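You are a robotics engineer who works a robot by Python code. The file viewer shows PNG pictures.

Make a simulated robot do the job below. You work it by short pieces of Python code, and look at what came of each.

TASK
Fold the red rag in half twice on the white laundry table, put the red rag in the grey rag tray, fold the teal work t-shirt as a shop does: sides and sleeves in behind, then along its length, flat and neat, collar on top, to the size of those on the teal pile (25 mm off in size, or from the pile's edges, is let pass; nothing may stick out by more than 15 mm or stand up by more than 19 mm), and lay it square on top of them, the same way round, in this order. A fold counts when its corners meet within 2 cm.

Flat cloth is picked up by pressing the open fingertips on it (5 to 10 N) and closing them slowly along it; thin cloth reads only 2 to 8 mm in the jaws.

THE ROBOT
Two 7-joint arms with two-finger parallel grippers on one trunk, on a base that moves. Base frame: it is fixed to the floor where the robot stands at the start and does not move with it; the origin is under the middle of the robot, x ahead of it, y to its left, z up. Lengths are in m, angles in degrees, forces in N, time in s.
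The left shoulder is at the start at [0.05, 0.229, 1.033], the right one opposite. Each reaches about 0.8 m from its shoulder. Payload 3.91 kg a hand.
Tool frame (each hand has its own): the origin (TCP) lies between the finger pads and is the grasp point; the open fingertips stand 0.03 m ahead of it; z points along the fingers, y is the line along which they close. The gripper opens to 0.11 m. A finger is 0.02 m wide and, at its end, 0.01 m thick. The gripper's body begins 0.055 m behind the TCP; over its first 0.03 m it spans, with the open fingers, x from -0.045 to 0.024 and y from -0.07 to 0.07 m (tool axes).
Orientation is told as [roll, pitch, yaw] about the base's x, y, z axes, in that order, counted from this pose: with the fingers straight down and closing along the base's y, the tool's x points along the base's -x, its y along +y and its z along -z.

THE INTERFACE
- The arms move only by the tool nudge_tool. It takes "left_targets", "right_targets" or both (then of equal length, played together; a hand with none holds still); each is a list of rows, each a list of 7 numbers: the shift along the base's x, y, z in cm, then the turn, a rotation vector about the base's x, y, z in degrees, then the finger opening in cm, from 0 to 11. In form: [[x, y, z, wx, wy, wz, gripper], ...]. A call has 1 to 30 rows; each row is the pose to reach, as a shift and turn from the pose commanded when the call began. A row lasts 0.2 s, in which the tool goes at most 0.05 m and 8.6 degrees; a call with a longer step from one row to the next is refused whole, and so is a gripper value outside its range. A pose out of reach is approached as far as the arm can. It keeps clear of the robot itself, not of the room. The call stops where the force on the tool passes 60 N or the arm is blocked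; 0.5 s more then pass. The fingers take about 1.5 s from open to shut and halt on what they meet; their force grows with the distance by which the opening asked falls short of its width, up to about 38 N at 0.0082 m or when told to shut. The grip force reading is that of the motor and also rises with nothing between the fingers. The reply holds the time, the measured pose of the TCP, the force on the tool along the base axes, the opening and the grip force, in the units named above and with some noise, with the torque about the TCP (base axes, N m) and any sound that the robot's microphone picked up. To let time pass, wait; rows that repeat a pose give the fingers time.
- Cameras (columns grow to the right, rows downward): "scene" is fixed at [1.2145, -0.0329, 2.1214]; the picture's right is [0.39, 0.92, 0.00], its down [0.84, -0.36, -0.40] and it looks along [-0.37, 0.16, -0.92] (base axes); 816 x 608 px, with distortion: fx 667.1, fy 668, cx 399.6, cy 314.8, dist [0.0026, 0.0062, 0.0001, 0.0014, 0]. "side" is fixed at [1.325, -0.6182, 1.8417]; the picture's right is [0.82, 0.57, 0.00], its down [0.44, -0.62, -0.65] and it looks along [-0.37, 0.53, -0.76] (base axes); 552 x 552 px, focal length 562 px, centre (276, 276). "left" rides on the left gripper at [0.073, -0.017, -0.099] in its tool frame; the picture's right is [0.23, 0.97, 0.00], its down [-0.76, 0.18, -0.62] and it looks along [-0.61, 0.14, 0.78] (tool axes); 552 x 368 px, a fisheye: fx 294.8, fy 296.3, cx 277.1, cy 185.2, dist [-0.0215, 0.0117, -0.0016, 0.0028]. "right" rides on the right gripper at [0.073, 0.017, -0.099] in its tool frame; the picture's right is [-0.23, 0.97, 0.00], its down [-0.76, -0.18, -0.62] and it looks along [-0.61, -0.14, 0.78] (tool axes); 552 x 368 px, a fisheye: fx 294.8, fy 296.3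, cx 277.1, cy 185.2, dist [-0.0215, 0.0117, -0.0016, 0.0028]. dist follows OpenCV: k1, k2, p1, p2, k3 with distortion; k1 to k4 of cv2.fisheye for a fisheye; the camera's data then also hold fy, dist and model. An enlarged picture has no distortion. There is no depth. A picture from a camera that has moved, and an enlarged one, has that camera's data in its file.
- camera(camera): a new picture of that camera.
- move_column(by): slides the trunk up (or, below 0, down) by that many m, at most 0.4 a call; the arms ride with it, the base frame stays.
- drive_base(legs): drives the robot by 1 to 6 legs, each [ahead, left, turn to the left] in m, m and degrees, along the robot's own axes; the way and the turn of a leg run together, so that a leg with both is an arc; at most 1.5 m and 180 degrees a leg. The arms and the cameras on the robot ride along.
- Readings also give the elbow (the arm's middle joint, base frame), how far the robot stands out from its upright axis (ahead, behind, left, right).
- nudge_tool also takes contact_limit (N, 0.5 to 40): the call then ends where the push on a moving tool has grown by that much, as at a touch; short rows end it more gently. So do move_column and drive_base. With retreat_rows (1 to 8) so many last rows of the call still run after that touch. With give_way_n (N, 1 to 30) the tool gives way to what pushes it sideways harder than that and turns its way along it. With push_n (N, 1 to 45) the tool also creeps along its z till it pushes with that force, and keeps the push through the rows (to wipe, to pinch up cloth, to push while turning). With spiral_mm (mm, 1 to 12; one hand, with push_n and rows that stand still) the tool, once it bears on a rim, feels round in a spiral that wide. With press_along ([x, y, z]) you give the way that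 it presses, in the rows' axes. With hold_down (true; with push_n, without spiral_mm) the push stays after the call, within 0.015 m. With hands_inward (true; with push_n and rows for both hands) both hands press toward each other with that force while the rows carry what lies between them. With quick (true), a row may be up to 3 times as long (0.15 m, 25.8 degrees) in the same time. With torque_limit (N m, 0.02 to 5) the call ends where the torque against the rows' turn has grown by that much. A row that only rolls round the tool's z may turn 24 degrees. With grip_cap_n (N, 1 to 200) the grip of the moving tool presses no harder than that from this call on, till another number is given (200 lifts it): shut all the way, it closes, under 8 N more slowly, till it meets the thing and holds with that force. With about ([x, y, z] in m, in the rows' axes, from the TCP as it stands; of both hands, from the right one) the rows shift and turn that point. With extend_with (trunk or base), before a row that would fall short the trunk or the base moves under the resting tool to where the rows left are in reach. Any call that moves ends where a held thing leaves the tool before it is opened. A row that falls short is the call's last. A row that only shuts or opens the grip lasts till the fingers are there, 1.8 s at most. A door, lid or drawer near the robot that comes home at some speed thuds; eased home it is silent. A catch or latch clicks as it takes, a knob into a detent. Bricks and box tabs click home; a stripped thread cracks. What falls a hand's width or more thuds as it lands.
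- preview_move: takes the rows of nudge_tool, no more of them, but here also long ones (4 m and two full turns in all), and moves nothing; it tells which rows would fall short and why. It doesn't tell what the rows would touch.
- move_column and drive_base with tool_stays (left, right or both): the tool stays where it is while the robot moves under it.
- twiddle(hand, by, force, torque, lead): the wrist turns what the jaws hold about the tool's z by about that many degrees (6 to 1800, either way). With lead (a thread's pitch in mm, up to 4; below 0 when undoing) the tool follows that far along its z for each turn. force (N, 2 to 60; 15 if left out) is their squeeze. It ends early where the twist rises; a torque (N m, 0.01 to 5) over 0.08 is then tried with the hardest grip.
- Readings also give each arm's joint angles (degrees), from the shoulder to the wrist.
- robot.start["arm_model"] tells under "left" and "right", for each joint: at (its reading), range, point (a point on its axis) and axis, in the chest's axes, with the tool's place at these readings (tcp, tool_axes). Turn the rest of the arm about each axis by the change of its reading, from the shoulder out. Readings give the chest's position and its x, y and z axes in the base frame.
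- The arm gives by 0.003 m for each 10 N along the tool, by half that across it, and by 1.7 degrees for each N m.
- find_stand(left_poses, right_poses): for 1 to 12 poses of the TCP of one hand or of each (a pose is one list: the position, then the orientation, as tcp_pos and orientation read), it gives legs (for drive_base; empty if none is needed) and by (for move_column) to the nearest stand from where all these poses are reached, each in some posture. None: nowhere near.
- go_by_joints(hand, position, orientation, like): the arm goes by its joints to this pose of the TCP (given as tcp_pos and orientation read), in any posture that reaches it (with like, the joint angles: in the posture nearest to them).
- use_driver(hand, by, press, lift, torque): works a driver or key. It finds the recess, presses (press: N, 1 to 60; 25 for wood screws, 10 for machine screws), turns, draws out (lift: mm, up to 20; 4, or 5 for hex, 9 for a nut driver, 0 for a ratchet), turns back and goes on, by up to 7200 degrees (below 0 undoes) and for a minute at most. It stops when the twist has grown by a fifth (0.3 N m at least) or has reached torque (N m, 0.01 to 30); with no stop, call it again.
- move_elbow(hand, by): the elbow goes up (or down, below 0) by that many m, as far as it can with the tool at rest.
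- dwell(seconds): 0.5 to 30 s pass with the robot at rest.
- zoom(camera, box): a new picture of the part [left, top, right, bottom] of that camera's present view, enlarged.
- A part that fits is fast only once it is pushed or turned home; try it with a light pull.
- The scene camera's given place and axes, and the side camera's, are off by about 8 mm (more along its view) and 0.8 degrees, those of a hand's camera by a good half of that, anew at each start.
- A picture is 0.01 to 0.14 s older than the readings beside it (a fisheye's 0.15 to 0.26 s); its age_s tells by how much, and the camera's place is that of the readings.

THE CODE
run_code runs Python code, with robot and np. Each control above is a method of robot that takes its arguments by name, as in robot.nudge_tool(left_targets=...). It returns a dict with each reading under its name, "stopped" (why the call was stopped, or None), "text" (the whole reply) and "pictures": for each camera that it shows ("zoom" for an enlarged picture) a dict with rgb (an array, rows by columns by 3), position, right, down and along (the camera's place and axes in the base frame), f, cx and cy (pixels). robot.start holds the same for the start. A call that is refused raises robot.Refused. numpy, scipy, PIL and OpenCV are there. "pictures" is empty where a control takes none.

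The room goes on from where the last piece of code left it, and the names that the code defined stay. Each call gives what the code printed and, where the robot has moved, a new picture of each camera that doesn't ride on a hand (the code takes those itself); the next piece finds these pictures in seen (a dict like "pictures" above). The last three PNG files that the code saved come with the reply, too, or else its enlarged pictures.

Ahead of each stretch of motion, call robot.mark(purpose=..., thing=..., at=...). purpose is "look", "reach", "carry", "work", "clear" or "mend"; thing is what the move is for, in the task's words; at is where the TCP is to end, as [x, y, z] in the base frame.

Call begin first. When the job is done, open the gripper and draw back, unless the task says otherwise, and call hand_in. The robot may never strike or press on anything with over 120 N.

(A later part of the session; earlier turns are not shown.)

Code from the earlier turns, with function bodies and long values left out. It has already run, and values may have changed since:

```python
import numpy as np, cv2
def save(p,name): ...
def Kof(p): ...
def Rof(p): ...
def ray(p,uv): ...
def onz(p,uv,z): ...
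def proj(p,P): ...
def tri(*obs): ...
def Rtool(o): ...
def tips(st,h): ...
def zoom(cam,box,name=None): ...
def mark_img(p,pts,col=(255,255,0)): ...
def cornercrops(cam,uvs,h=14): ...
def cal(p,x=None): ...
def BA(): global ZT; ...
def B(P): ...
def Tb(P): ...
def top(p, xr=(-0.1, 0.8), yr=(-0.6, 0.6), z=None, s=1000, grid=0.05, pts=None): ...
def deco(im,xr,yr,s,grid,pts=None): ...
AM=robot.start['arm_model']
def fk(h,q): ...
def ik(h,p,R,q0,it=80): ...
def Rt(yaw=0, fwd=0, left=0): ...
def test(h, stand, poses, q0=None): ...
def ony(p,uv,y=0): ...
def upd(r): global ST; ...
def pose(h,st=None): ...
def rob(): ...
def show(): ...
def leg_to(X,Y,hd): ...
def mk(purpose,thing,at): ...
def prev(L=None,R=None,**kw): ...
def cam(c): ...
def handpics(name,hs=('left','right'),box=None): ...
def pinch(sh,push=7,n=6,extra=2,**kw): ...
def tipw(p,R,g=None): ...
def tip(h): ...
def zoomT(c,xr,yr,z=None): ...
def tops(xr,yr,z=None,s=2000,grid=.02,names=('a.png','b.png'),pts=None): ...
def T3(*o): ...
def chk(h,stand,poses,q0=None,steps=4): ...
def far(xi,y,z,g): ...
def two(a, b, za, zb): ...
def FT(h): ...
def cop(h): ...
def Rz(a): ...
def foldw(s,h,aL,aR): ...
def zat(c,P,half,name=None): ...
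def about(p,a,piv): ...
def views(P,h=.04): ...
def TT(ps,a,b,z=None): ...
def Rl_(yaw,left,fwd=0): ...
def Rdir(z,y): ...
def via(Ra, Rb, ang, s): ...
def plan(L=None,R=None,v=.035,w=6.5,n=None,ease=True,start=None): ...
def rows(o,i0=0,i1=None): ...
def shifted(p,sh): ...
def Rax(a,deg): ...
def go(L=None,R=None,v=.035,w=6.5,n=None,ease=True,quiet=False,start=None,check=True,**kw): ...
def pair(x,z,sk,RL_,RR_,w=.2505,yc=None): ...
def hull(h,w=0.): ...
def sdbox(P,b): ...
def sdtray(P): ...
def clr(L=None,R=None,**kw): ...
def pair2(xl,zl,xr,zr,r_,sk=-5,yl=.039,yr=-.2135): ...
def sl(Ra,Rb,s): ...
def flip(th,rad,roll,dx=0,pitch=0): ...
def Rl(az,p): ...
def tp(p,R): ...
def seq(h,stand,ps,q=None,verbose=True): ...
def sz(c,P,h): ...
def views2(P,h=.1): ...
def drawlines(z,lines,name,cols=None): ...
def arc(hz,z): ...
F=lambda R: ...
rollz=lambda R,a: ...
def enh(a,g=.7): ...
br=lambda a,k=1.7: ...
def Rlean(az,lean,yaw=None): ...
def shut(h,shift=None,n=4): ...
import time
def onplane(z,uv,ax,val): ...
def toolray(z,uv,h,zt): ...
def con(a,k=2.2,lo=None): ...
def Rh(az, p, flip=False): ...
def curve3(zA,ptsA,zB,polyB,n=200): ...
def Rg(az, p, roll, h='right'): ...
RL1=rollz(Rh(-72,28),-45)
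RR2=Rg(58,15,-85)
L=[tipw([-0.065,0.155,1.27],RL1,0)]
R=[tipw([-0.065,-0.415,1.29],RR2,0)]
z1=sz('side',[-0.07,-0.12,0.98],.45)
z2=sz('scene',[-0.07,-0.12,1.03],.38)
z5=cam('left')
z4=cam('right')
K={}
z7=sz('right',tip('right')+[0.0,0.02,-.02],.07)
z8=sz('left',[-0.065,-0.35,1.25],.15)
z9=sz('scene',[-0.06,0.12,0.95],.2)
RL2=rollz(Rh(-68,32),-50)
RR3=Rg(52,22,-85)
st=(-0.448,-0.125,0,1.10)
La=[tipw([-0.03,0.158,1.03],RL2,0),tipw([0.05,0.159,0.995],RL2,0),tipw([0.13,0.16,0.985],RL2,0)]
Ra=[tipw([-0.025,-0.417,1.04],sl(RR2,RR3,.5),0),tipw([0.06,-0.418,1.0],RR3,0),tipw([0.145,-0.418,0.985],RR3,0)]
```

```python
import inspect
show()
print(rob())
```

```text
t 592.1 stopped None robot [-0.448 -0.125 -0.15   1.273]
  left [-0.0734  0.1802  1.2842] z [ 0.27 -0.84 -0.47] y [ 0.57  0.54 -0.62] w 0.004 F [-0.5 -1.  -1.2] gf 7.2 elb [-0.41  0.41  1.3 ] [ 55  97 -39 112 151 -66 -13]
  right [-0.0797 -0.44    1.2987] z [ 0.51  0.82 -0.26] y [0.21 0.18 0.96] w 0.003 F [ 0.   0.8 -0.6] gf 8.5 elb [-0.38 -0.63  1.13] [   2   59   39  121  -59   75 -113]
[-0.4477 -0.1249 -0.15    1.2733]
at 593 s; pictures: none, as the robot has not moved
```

```python
print([ (np.round(w[0]+w[1][:,2]*.03,3), np.round(w[1][:,2],2),np.round(w[1][:,1],2),w[2]) for w in La])
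print([ (np.round(w[0]+w[1][:,2]*.03,3), np.round(w[1][:,2],2),np.round(w[1][:,1],2),w[2]) for w in Ra])
save(cam('scene')['rgb'],'a.png');save(cam('side')['rgb'],'b.png')
```

```text
[(array([-0.03 ,  0.158,  1.03 ]), array([ 0.32, -0.79, -0.53]), array([ 0.44,  0.62, -0.65]), 0), (array([0.05 , 0.159, 0.995]), array([ 0.32, -0.79, -0.53]), array([ 0.44,  0.62, -0.65]), 0), (array([0.13 , 0.16 , 0.985]), array([ 0.32, -0.79, -0.53]), array([ 0.44,  0.62, -0.65]), 0)]
[(array([-0.025, -0.417,  1.04 ]), array([ 0.54,  0.78, -0.32]), array([0.25, 0.21, 0.94]), 0), (array([ 0.06 , -0.418,  1.   ]), array([ 0.57,  0.73, -0.37]), array([0.3 , 0.24, 0.92]), 0), (array([ 0.145, -0.418,  0.985]), array([ 0.57,  0.73, -0.37]), array([0.3 , 0.24, 0.92]), 0)]
at 593 s; pictures: a.png, b.png
```

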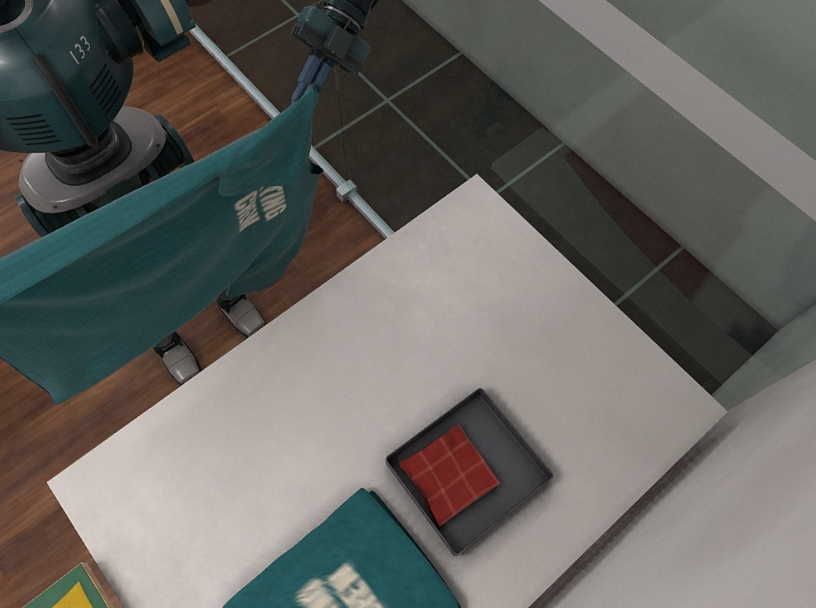

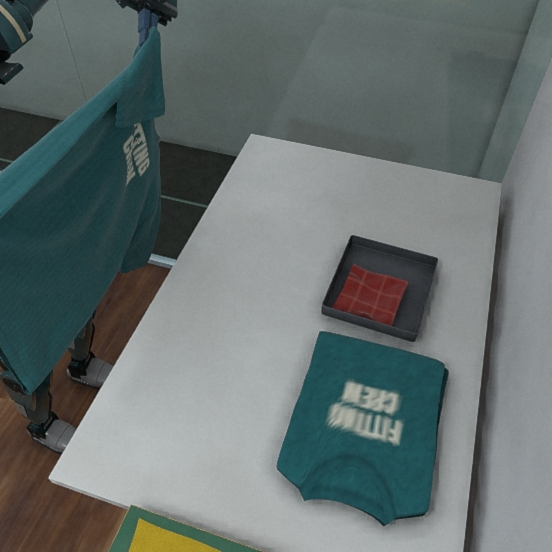

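```python
mk('carry','teal work t-shirt',(0.27,0.17,1.0))
upd(robot.move_column(by=-0.173));show()
go(La,Ra,v=.025)
time.sleep(1.0)
z1=sz('side',(0.08,-0.13,0.87),.42);z2=sz('scene',(0.08,-0.13,0.87),.33);save(z1['rgb'],'a.png');save(z2['rgb'],'b.png')
save(np.vstack([cam('left')['rgb'],cam('right')['rgb']]),'c.png')
```

```text
t 595.8 stopped None robot [-0.448 -0.125 -0.15   1.1  ]
  left [-0.0733  0.1801  1.1118] z [ 0.27 -0.84 -0.47] y [ 0.57  0.54 -0.62] w 0.004 F [-0.4 -0.9 -1.1] gf 6.9 elb [-0.41  0.41  1.12] [ 56  96 -39 112 150 -67 -13]
  right [-0.0805 -0.4397  1.126 ] z [ 0.51  0.82 -0.26] y [0.21 0.18 0.96] w 0.003 F [ 0.5  0.8 -0.7] gf 8.5 elb [-0.38 -0.63  0.95] [   2   59   39  121  -59   75 -113]
t 599.1 stopped None robot [-0.448 -0.125 -0.15   1.101]
  left [0.1203 0.1832 0.9999] z [ 0.32 -0.79 -0.53] y [ 0.45  0.62 -0.65] w 0.004 F [-0.8 -1.3 -1.3] gf 7.6 elb [-0.23  0.36  1.03] [ 64  58 -48  74 121 -73 -11]
  right [ 0.1281 -0.4397  0.9952] z [ 0.57  0.73 -0.38] y [0.3  0.24 0.92] w 0.003 F [-0.4  1.3 -0.6] gf 8.6 elb [-0.26 -0.58  0.95] [  37   48  -11   86  -80   67 -132]
at 601 s; pictures: scene, side, a.png, b.png, c.png
```

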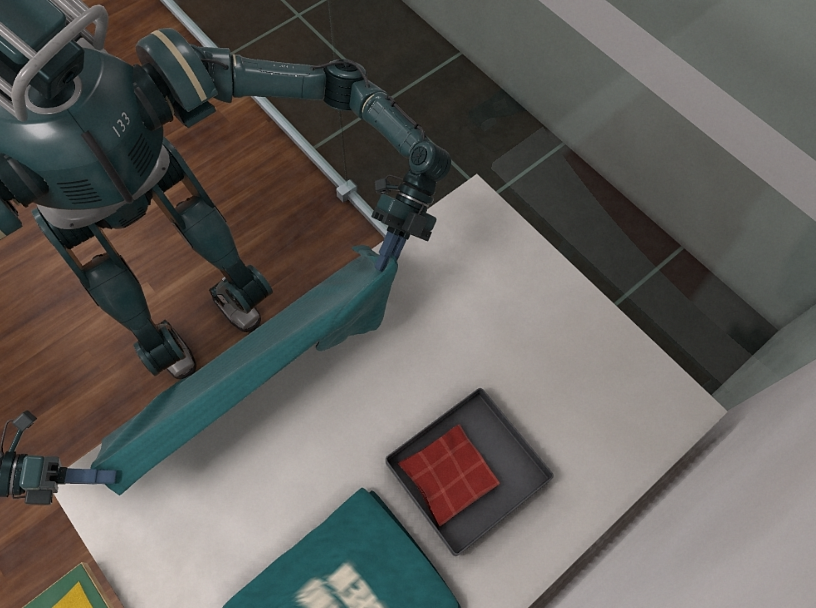

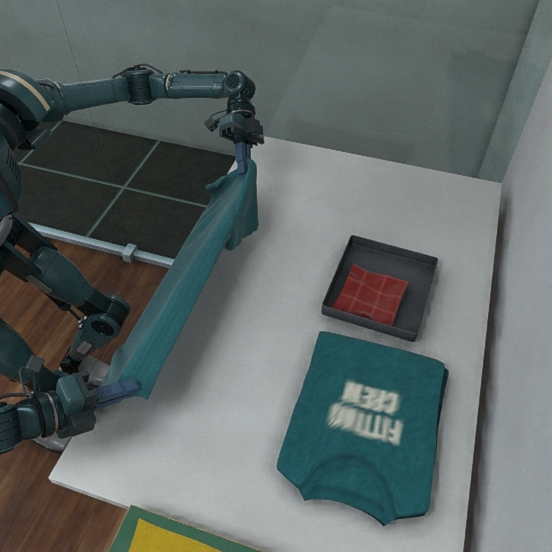

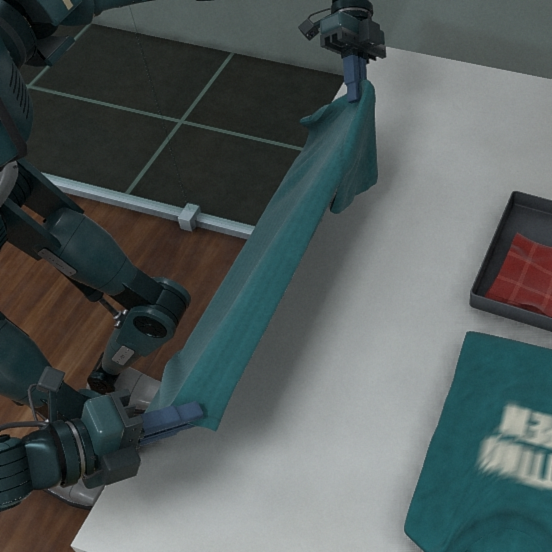

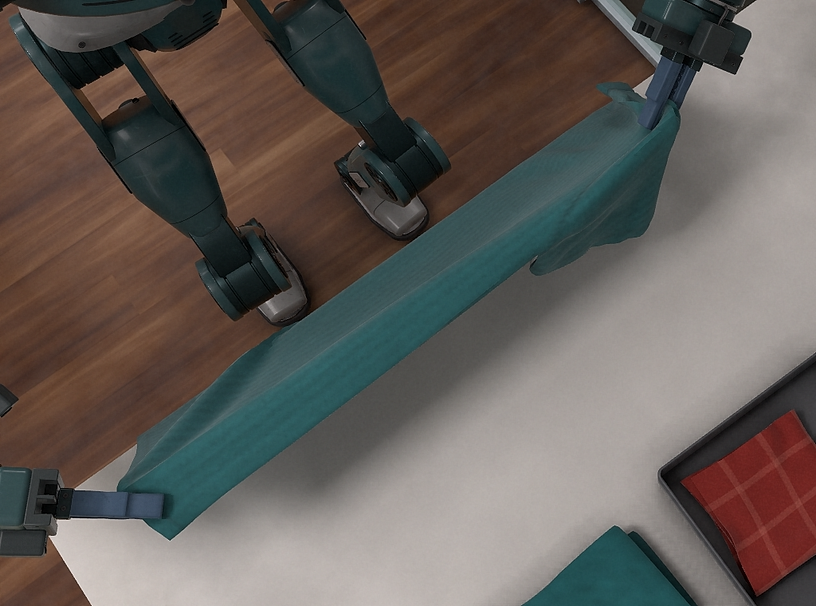

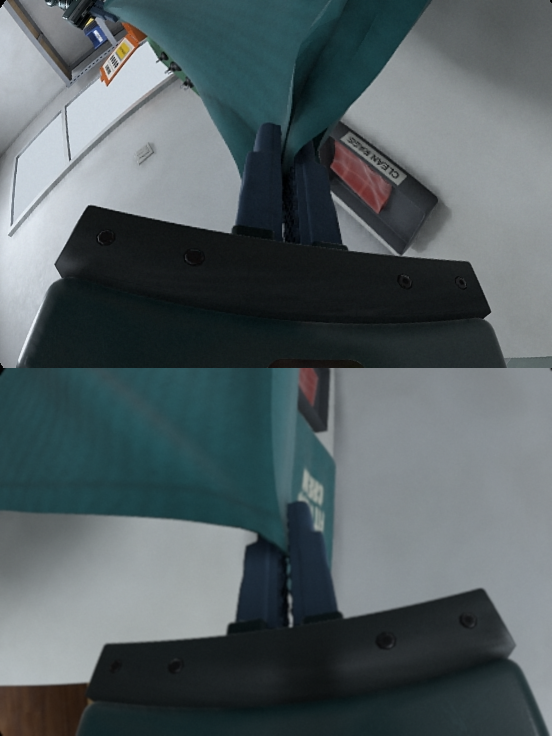

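```python
upd(robot.drive_base(legs=[leg_to(-0.298,-0.125,0)]));show()
time.sleep(1.0)
z1=sz('side',(0.15,-0.13,0.87),.42);z2=sz('scene',(0.15,-0.13,0.87),.33);save(z1['rgb'],'a.png');save(z2['rgb'],'b.png')
save(np.vstack([cam('left')['rgb'],cam('right')['rgb']]),'c.png')
```

```text
t 602.7 stopped None robot [-0.294 -0.121 -0.05   1.101]
  left [0.2692 0.1852 0.9998] z [ 0.32 -0.79 -0.53] y [ 0.44  0.62 -0.65] w 0.004 F [-0.7 -1.2 -1. ] gf 6.8 elb [-0.08  0.36  1.03] [ 64  58 -48  74 121 -73 -11]
  right [ 0.2781 -0.4377  0.9952] z [ 0.57  0.73 -0.38] y [0.3  0.24 0.92] w 0.003 F [-0.3  1.2 -0.7] gf 8.5 elb [-0.11 -0.58  0.95] [  37   48  -11   86  -80   67 -131]
at 605 s; pictures: scene, side, a.png, b.png, c.png
```

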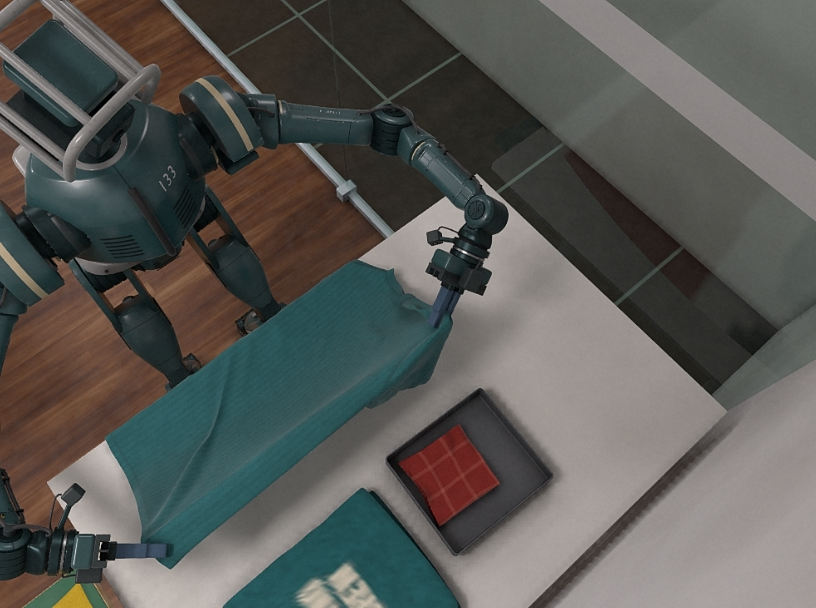

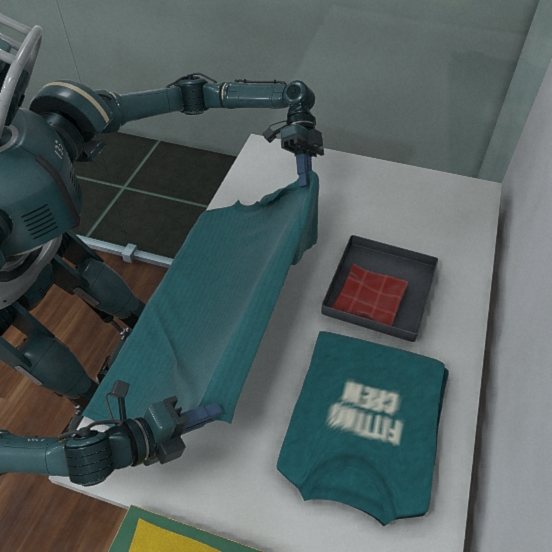

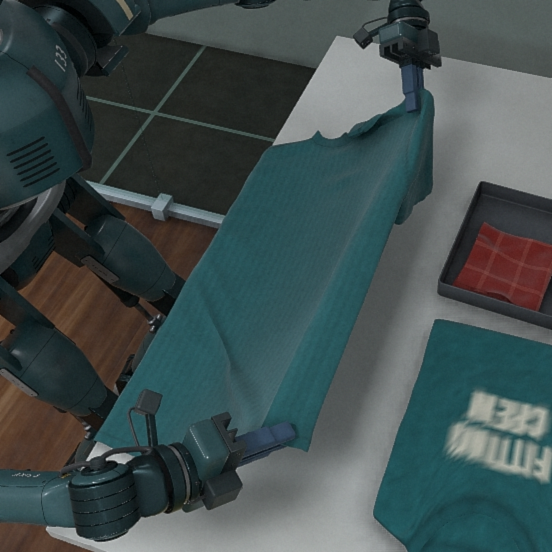

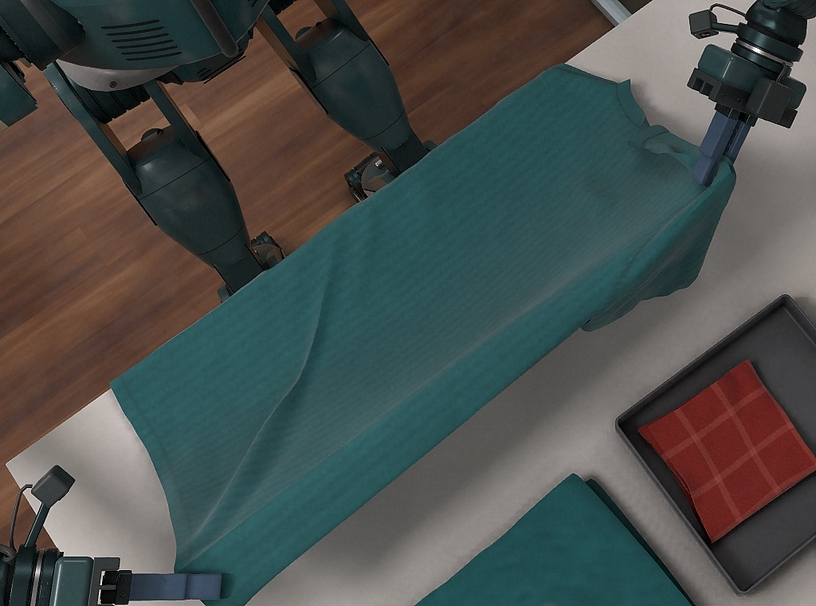

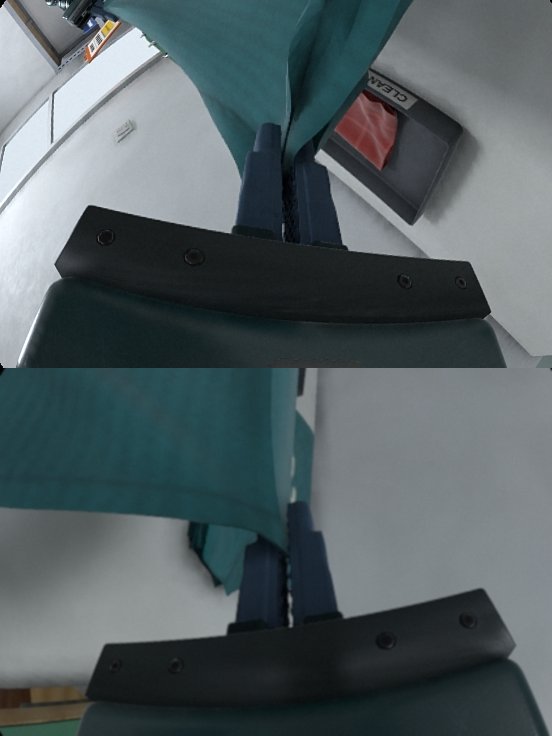

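```python
ps=tops((-.08,.45),(-.55,.32),z=ZT+.004,s=1150,grid=.05)
za=zat('scene',(0.15,0.16,0.88),.13);zb=zat('side',(0.15,0.16,0.88),.15);save(np.hstack([con(za['rgb'])[:552],con(zb['rgb'])]),'c.png')
```

```text
at 605 s; pictures: a.png, b.png, c.png
```

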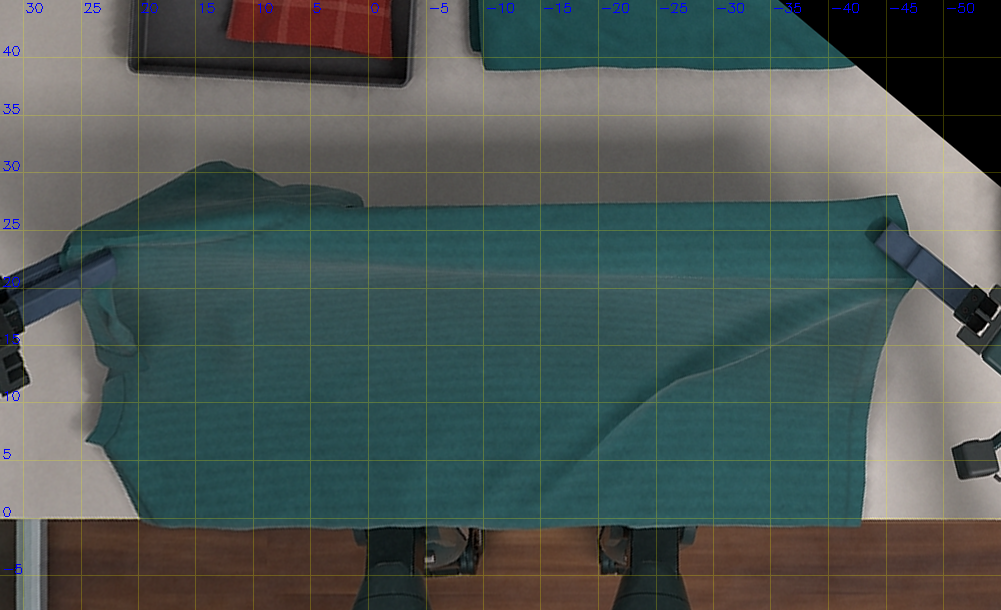

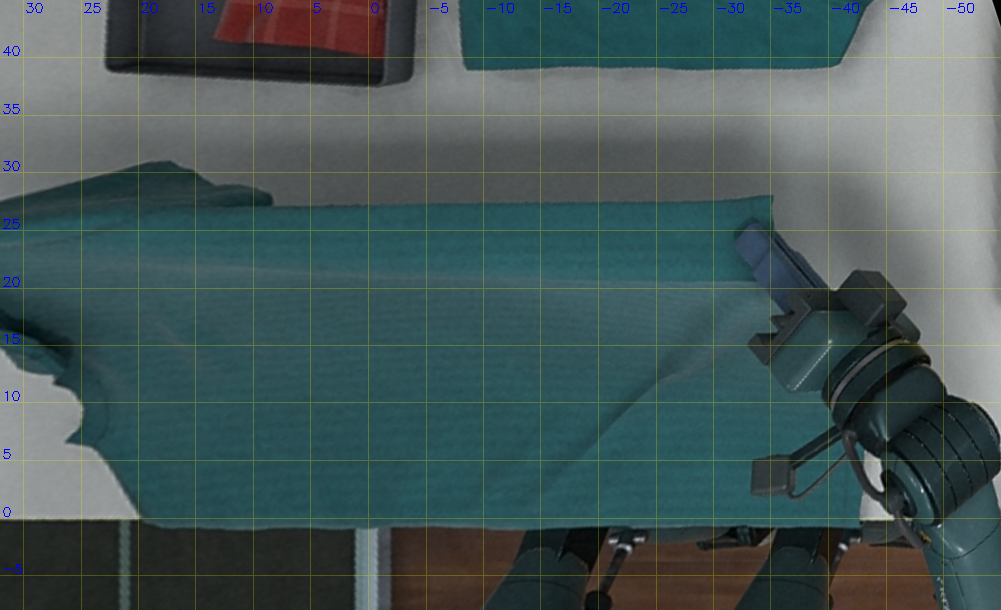

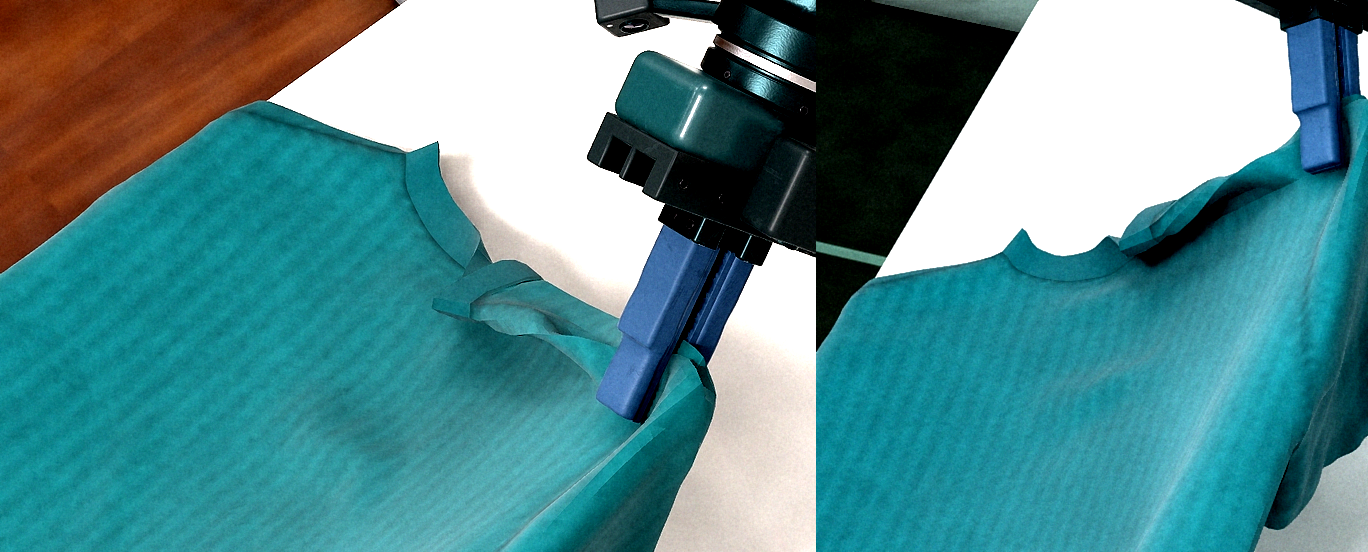

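```python
P=(0.19,0.17,0.90)
za=zat('scene',P,.075);zb=zat('side',P,.09);save(con(za['rgb']),'a.png');save(con(zb['rgb']),'b.png')
p=zoomT('scene',(.36,.72),(-.5,-.05),.83);q=zoomT('side',(.36,.72),(-.5,-.05),.83)
save(np.hstack([top(p,(.36,.72),(-.5,-.05),.83,1500,.05),top(q,(.36,.72),(-.5,-.05),.83,1500,.05)]),'c.png')
```

```text
at 605 s; pictures: a.png, b.png, c.png
```

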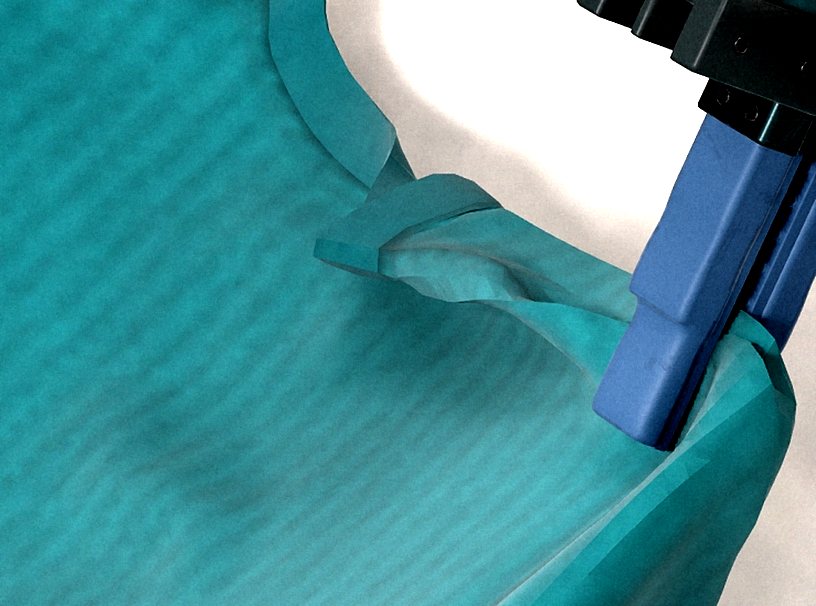

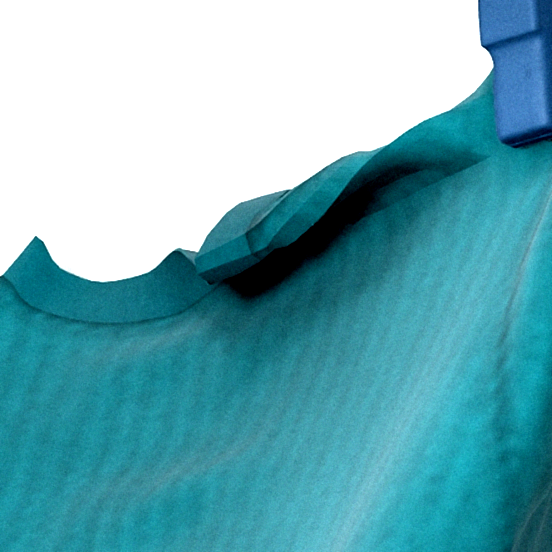

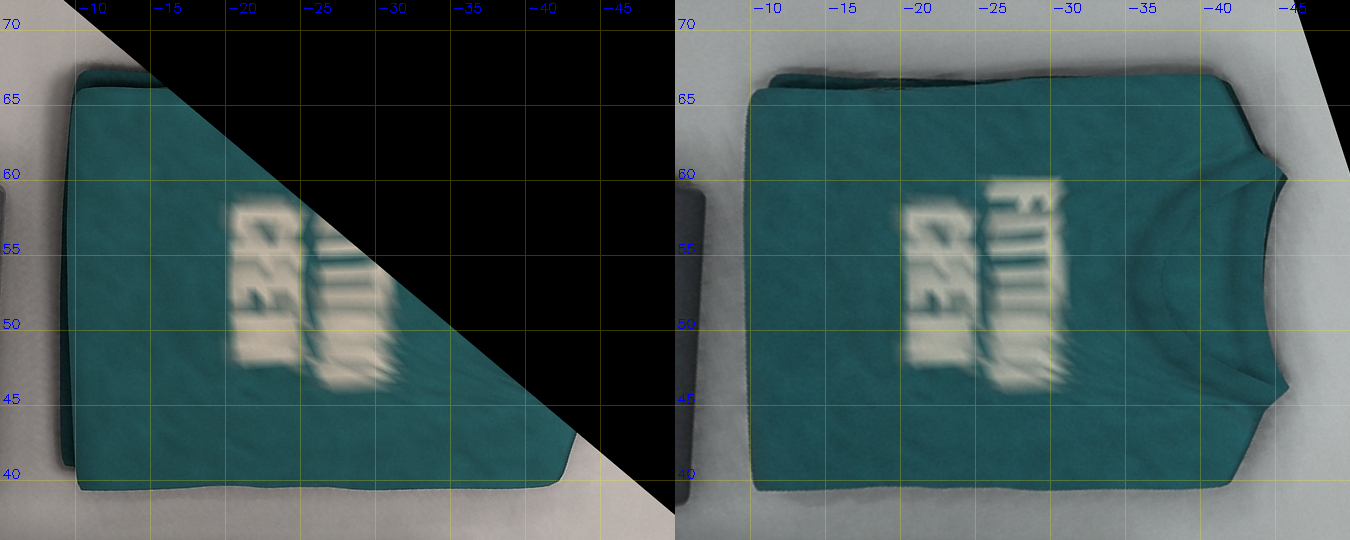

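```python
print(T3((za,(316,250)),(zb,(197,268))), T3((za,(380,262)),(zb,(249,243))), T3((za,(497,208)),(zb,(290,191))), T3((za,(393,130)),(zb,(178,250))))
P=(0.27,0.10,0.90)
za=zat('scene',P,.14);zb=zat('side',P,.16);save(con(za['rgb']),'a.png');save(con(zb['rgb']),'b.png')
zr=sz('right',(0.29,0.1,0.9),.15);zl=cam('left');save(np.vstack([br(zl['rgb'],1.3),br(zr['rgb'],1.3)]),'c.png')
```

```text
(array([0.1664, 0.1599, 0.9056]), array([0.0001, 0.0001])) (array([0.1818, 0.1673, 0.9143]), array([0., 0.])) (array([0.1857, 0.201 , 0.9083]), array([0.0013, 0.0013])) (array([0.14  , 0.2096, 0.8636]), array([0.0016, 0.0016]))
at 605 s; pictures: a.png, b.png, c.png
```

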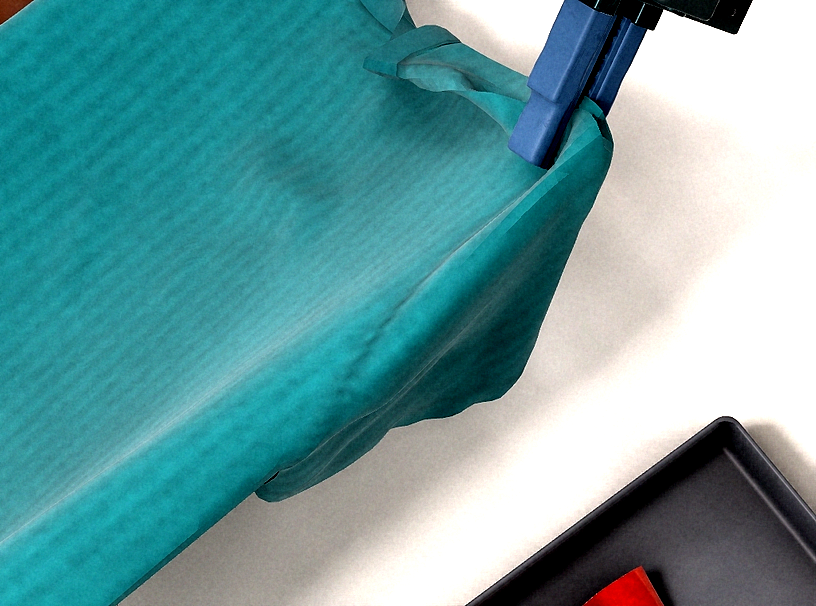

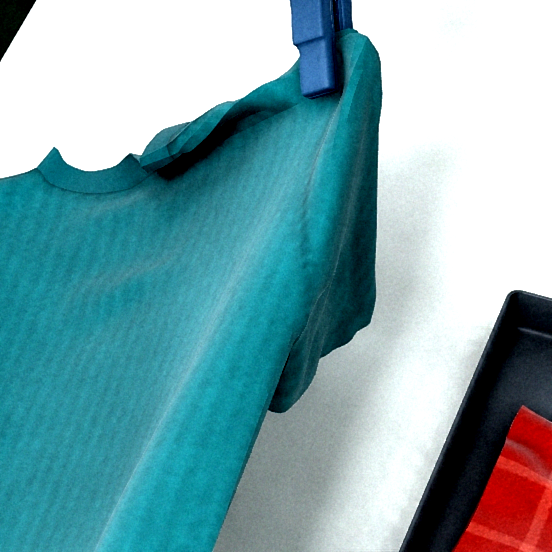

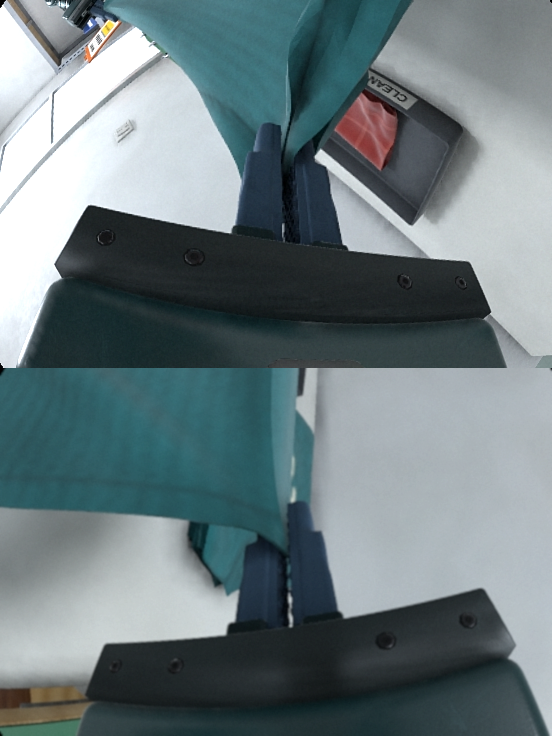

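```python
print('cuff up',T3((za,(510,395)),(zb,(370,324))),'cuff low',T3((za,(270,501)),(zb,(282,412))),'mid',T3((za,(390,430)),(zb,(320,358))))
ps=tops((-.08,.45),(-.55,.32),z=ZT+.004,s=1150,grid=.05,names=('a.png','b.png'))
print('near peak',TT(ps,(0.068,0.246),(0.067,0.263),ZT+.004))
print('far hem corner',TT(ps,(0.281,-0.46),(0.281,-0.352),ZT+.004))
print('armpit',TT(ps,(0.271,0.005),(0.272,0.085),ZT+.004))
print(tip('left'),tip('right'))
print(AM['right']['range'],AM['left']['range'])
save(np.vstack([br(cam('left')['rgb'],1.3),br(cam('right')['rgb'],1.3)]),'c.png')
```

```text
cuff up (array([0.3245, 0.1172, 0.8599]), array([0.0008, 0.0008])) cuff low (array([ 0.306 , -0.0104,  0.9138]), array([0.0005, 0.0005])) mid (array([0.309 , 0.0567, 0.8882]), array([0.0003, 0.0003]))
near peak (array([0.078 , 0.2372, 0.8273]), array([0., 0.]))
far hem corner (array([ 0.3207, -0.4254,  0.975 ]), array([0.0002, 0.0002]))
armpit (array([ 0.2991, -0.0134,  0.9185]), array([0.0004, 0.0004]))
[0.2788 0.1616 0.984 ] [ 0.2951 -0.4157  0.9839]
[[-66.0, 170.0], [-23.0, 147.0], [-147.0, 147.0], [2.0, 144.0], [-164.0, 164.0], [-115.0, 115.0], [-172.0, 172.0]] [[-66.0, 170.0], [-23.0, 147.0], [-147.0, 147.0], [2.0, 144.0], [-164.0, 164.0], [-115.0, 115.0], [-172.0, 172.0]]
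at 605 s; pictures: a.png, b.png, c.png
```

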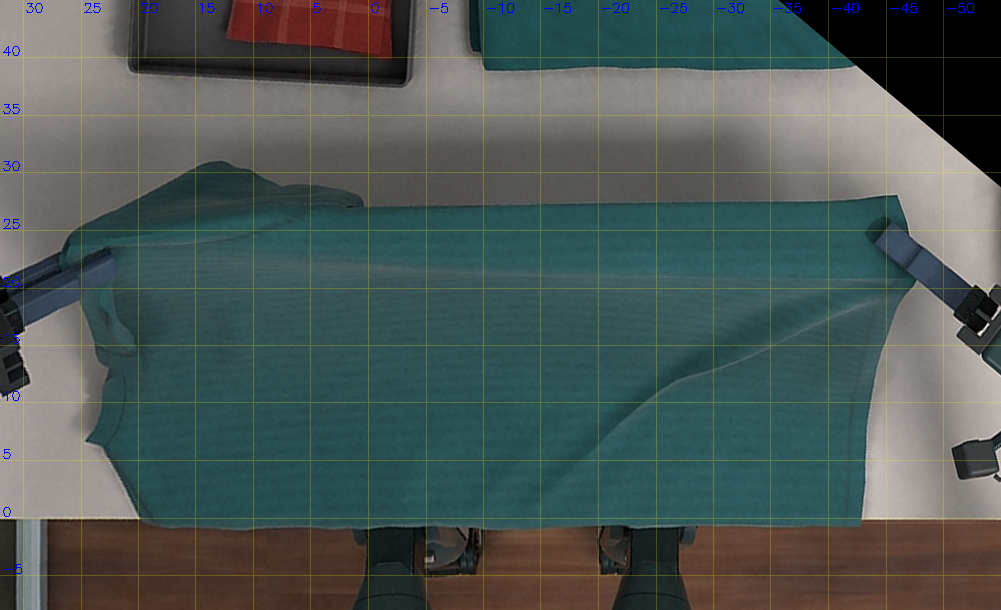

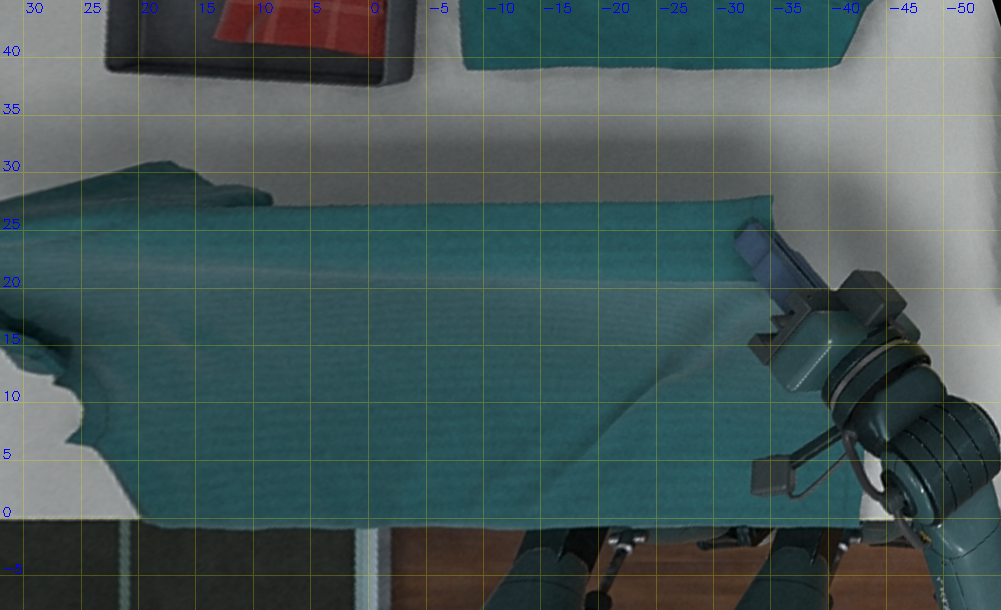

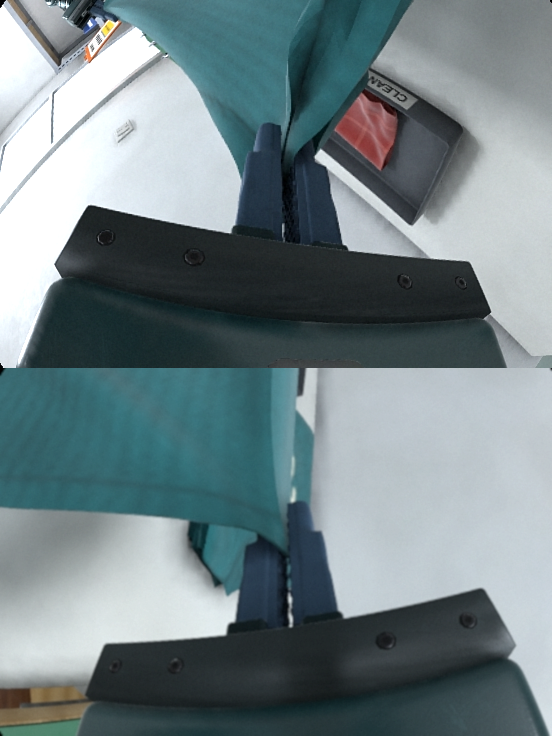

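```python
RL2=pose('left')[1];RR3=pose('right')[1]
RR4=Rl(52,32);RR5=Rl(52,42)
print(np.round(RR4,2),np.round(RR3,2))
L=[tipw((0.322,0.161,0.94),RL2,0)];R=[tipw((0.330,-0.417,0.935),sl(RR3,RR4,.7),0)]
L2=[tipw((0.29,0.158,0.915),RL2,0),tipw((0.25,0.152,0.875),RL2,0),tipw((0.215,0.144,0.838),RL2,0)]
R2=[tipw((0.342,-0.417,0.90),RR4,0),tipw((0.352,-0.417,0.86),sl(RR4,RR5,.5),0),tipw((0.355,-0.417,0.822),RR5,0)]
prev(L+L2,R+R2);clr(L+L2,R+R2)
mk('carry','teal work t-shirt',(0.312,0.185,0.956))
go(L,R,v=.015)
time.sleep(1.0)
ps=tops((-.08,.45),(-.55,.32),z=ZT+.004,s=1150,grid=.05)
P=(0.28,0.10,0.86)
za=zat('scene',P,.14);zb=zat('side',P,.16);save(np.hstack([con(za['rgb'])[:552],con(zb['rgb'])]),'c.png')
```

```text
[[-0.79  0.33  0.52]
 [ 0.62  0.42  0.67]
 [-0.    0.85 -0.53]] [[-0.77  0.3   0.57]
 [ 0.64  0.24  0.73]
 [ 0.08  0.92 -0.38]]
7 rows; every row is in reach
clear {'left': {'body-table': 0.026, 'fing-table': 0.028}, 'right': {'body-table': 0.029, 'body-cart': 0.016, 'fing-table': 0.017, 'fing-pile': 0.032}}
t 606.1 stopped None robot [-0.298 -0.127  0.35   1.101]
  left [0.3127 0.1839 0.9561] z [ 0.32 -0.79 -0.53] y [ 0.44  0.62 -0.65] w 0.004 F [-0.9 -1.4 -1. ] gf 7.5 elb [-0.05  0.33  1.02] [ 64  49 -49  59 118 -74 -19]
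  right [ 0.314  -0.4373  0.9497] z [ 0.54  0.69 -0.48] y [0.32 0.36 0.88] w 0.003 F [-0.3  1.3  0. ] gf 7.8 elb [-0.07 -0.56  0.95] [  44   44  -18   74  -86   69 -139]
at 607 s; pictures: scene, side, a.png, b.png, c.png
```

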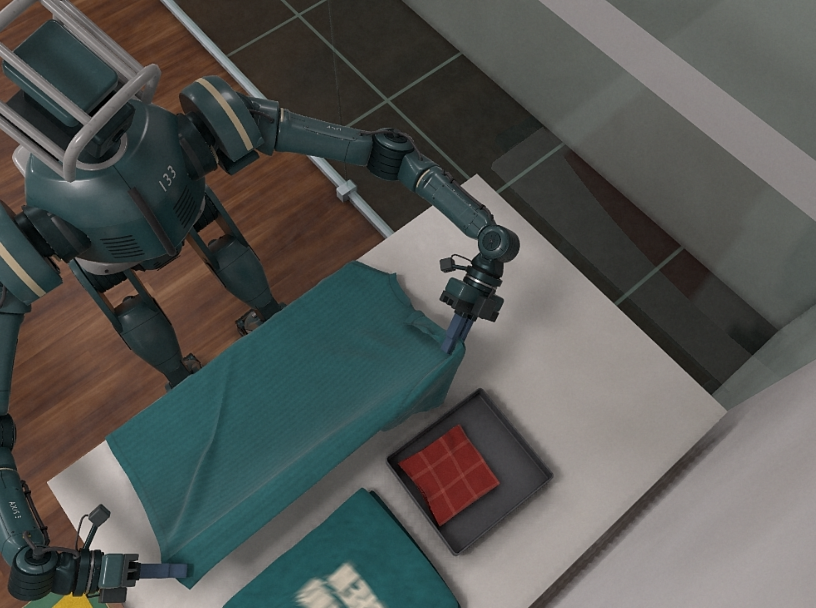

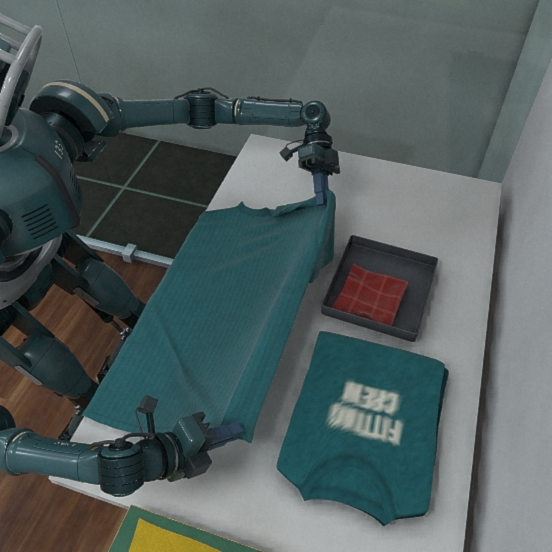

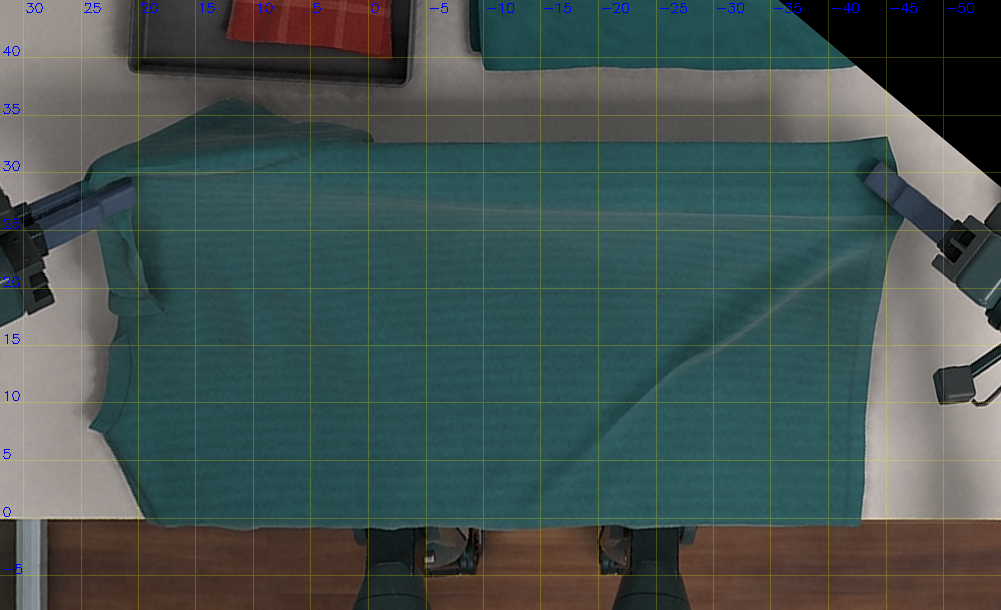

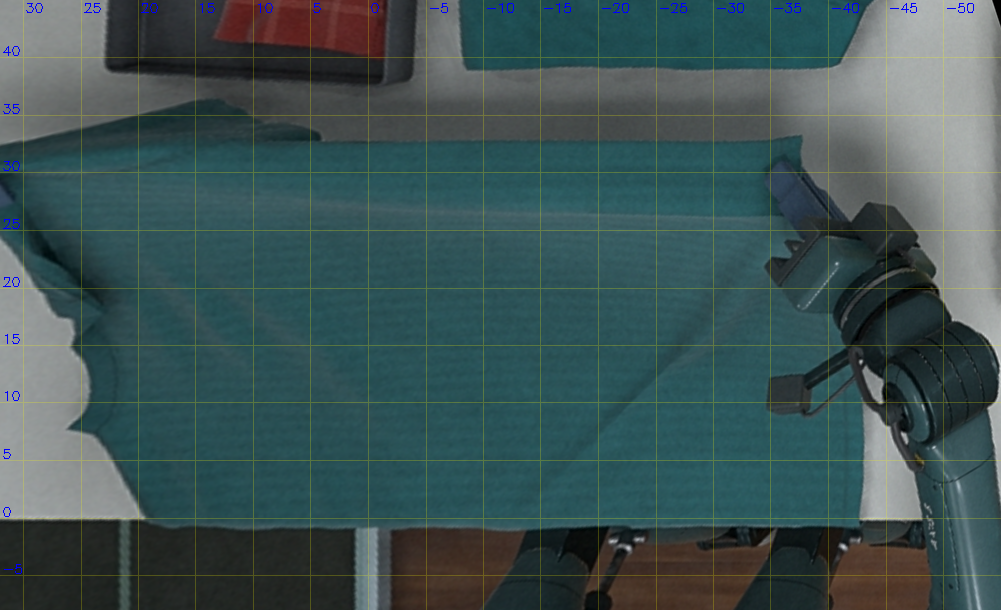

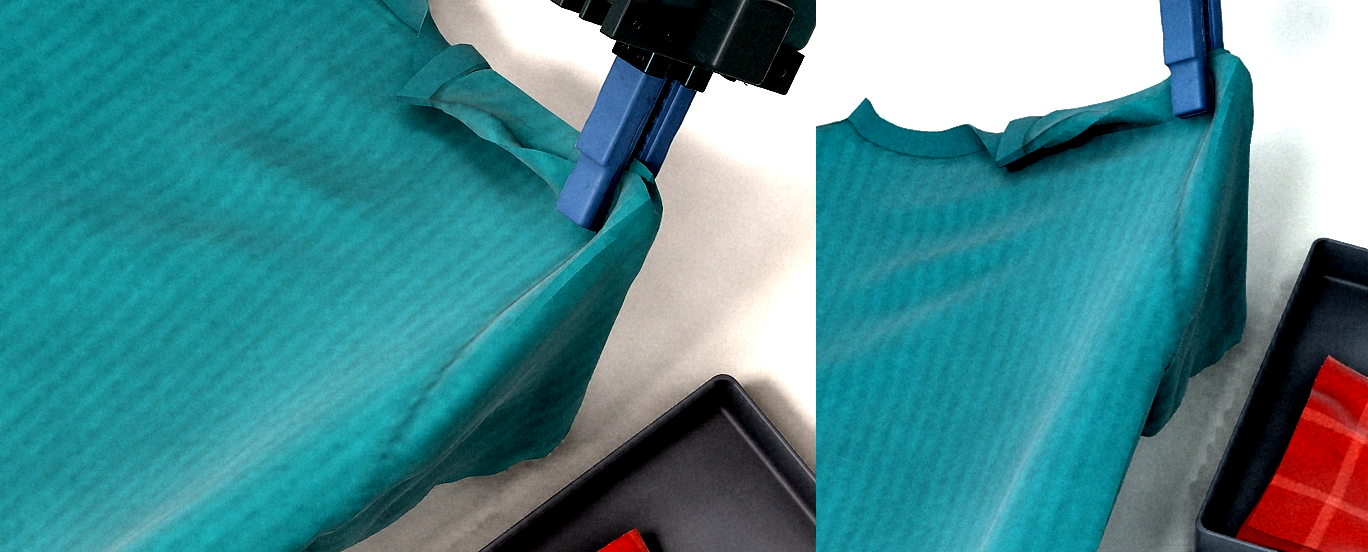

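```python
L2=[tipw((0.312,0.16,0.922),RL2,0),tipw((0.285,0.157,0.90),RL2,0),tipw((0.255,0.152,0.872),RL2,0)]
R2=[tipw((0.342,-0.417,0.91),RR4,0),tipw((0.353,-0.417,0.88),sl(RR4,RR5,.3),0),tipw((0.358,-0.417,0.852),sl(RR4,RR5,.7),0)]
mk('carry','teal work t-shirt',(0.205,0.168,0.854))
go(L2,R2,v=.015)
time.sleep(.7)
ps=tops((-.08,.45),(-.55,.32),z=ZT+.004,s=1150,grid=.05)
P=(0.28,0.10,0.83)
za=zat('scene',P,.14);zb=zat('side',P,.16);save(np.hstack([con(za['rgb'])[:552],con(zb['rgb'])]),'c.png')
```

```text
t 609.9 stopped None robot [-0.298 -0.127  0.35   1.101]
  left [0.2448 0.176  0.8878] z [ 0.33 -0.79 -0.53] y [ 0.44  0.62 -0.65] w 0.004 F [-0.2 -0.9 -0.9] gf 7.6 elb [-0.11  0.37  1.  ] [ 47  60 -48  79 123 -62 -21]
  right [ 0.3427 -0.4353  0.8701] z [ 0.47  0.61 -0.63] y [0.39 0.5  0.77] w 0.003 F [-0.4  0.7  0. ] gf 8.6 elb [-0.04 -0.54  0.95] [  50   38  -27   60  -94   69 -147]
at 610 s; pictures: scene, side, a.png, b.png, c.png
```

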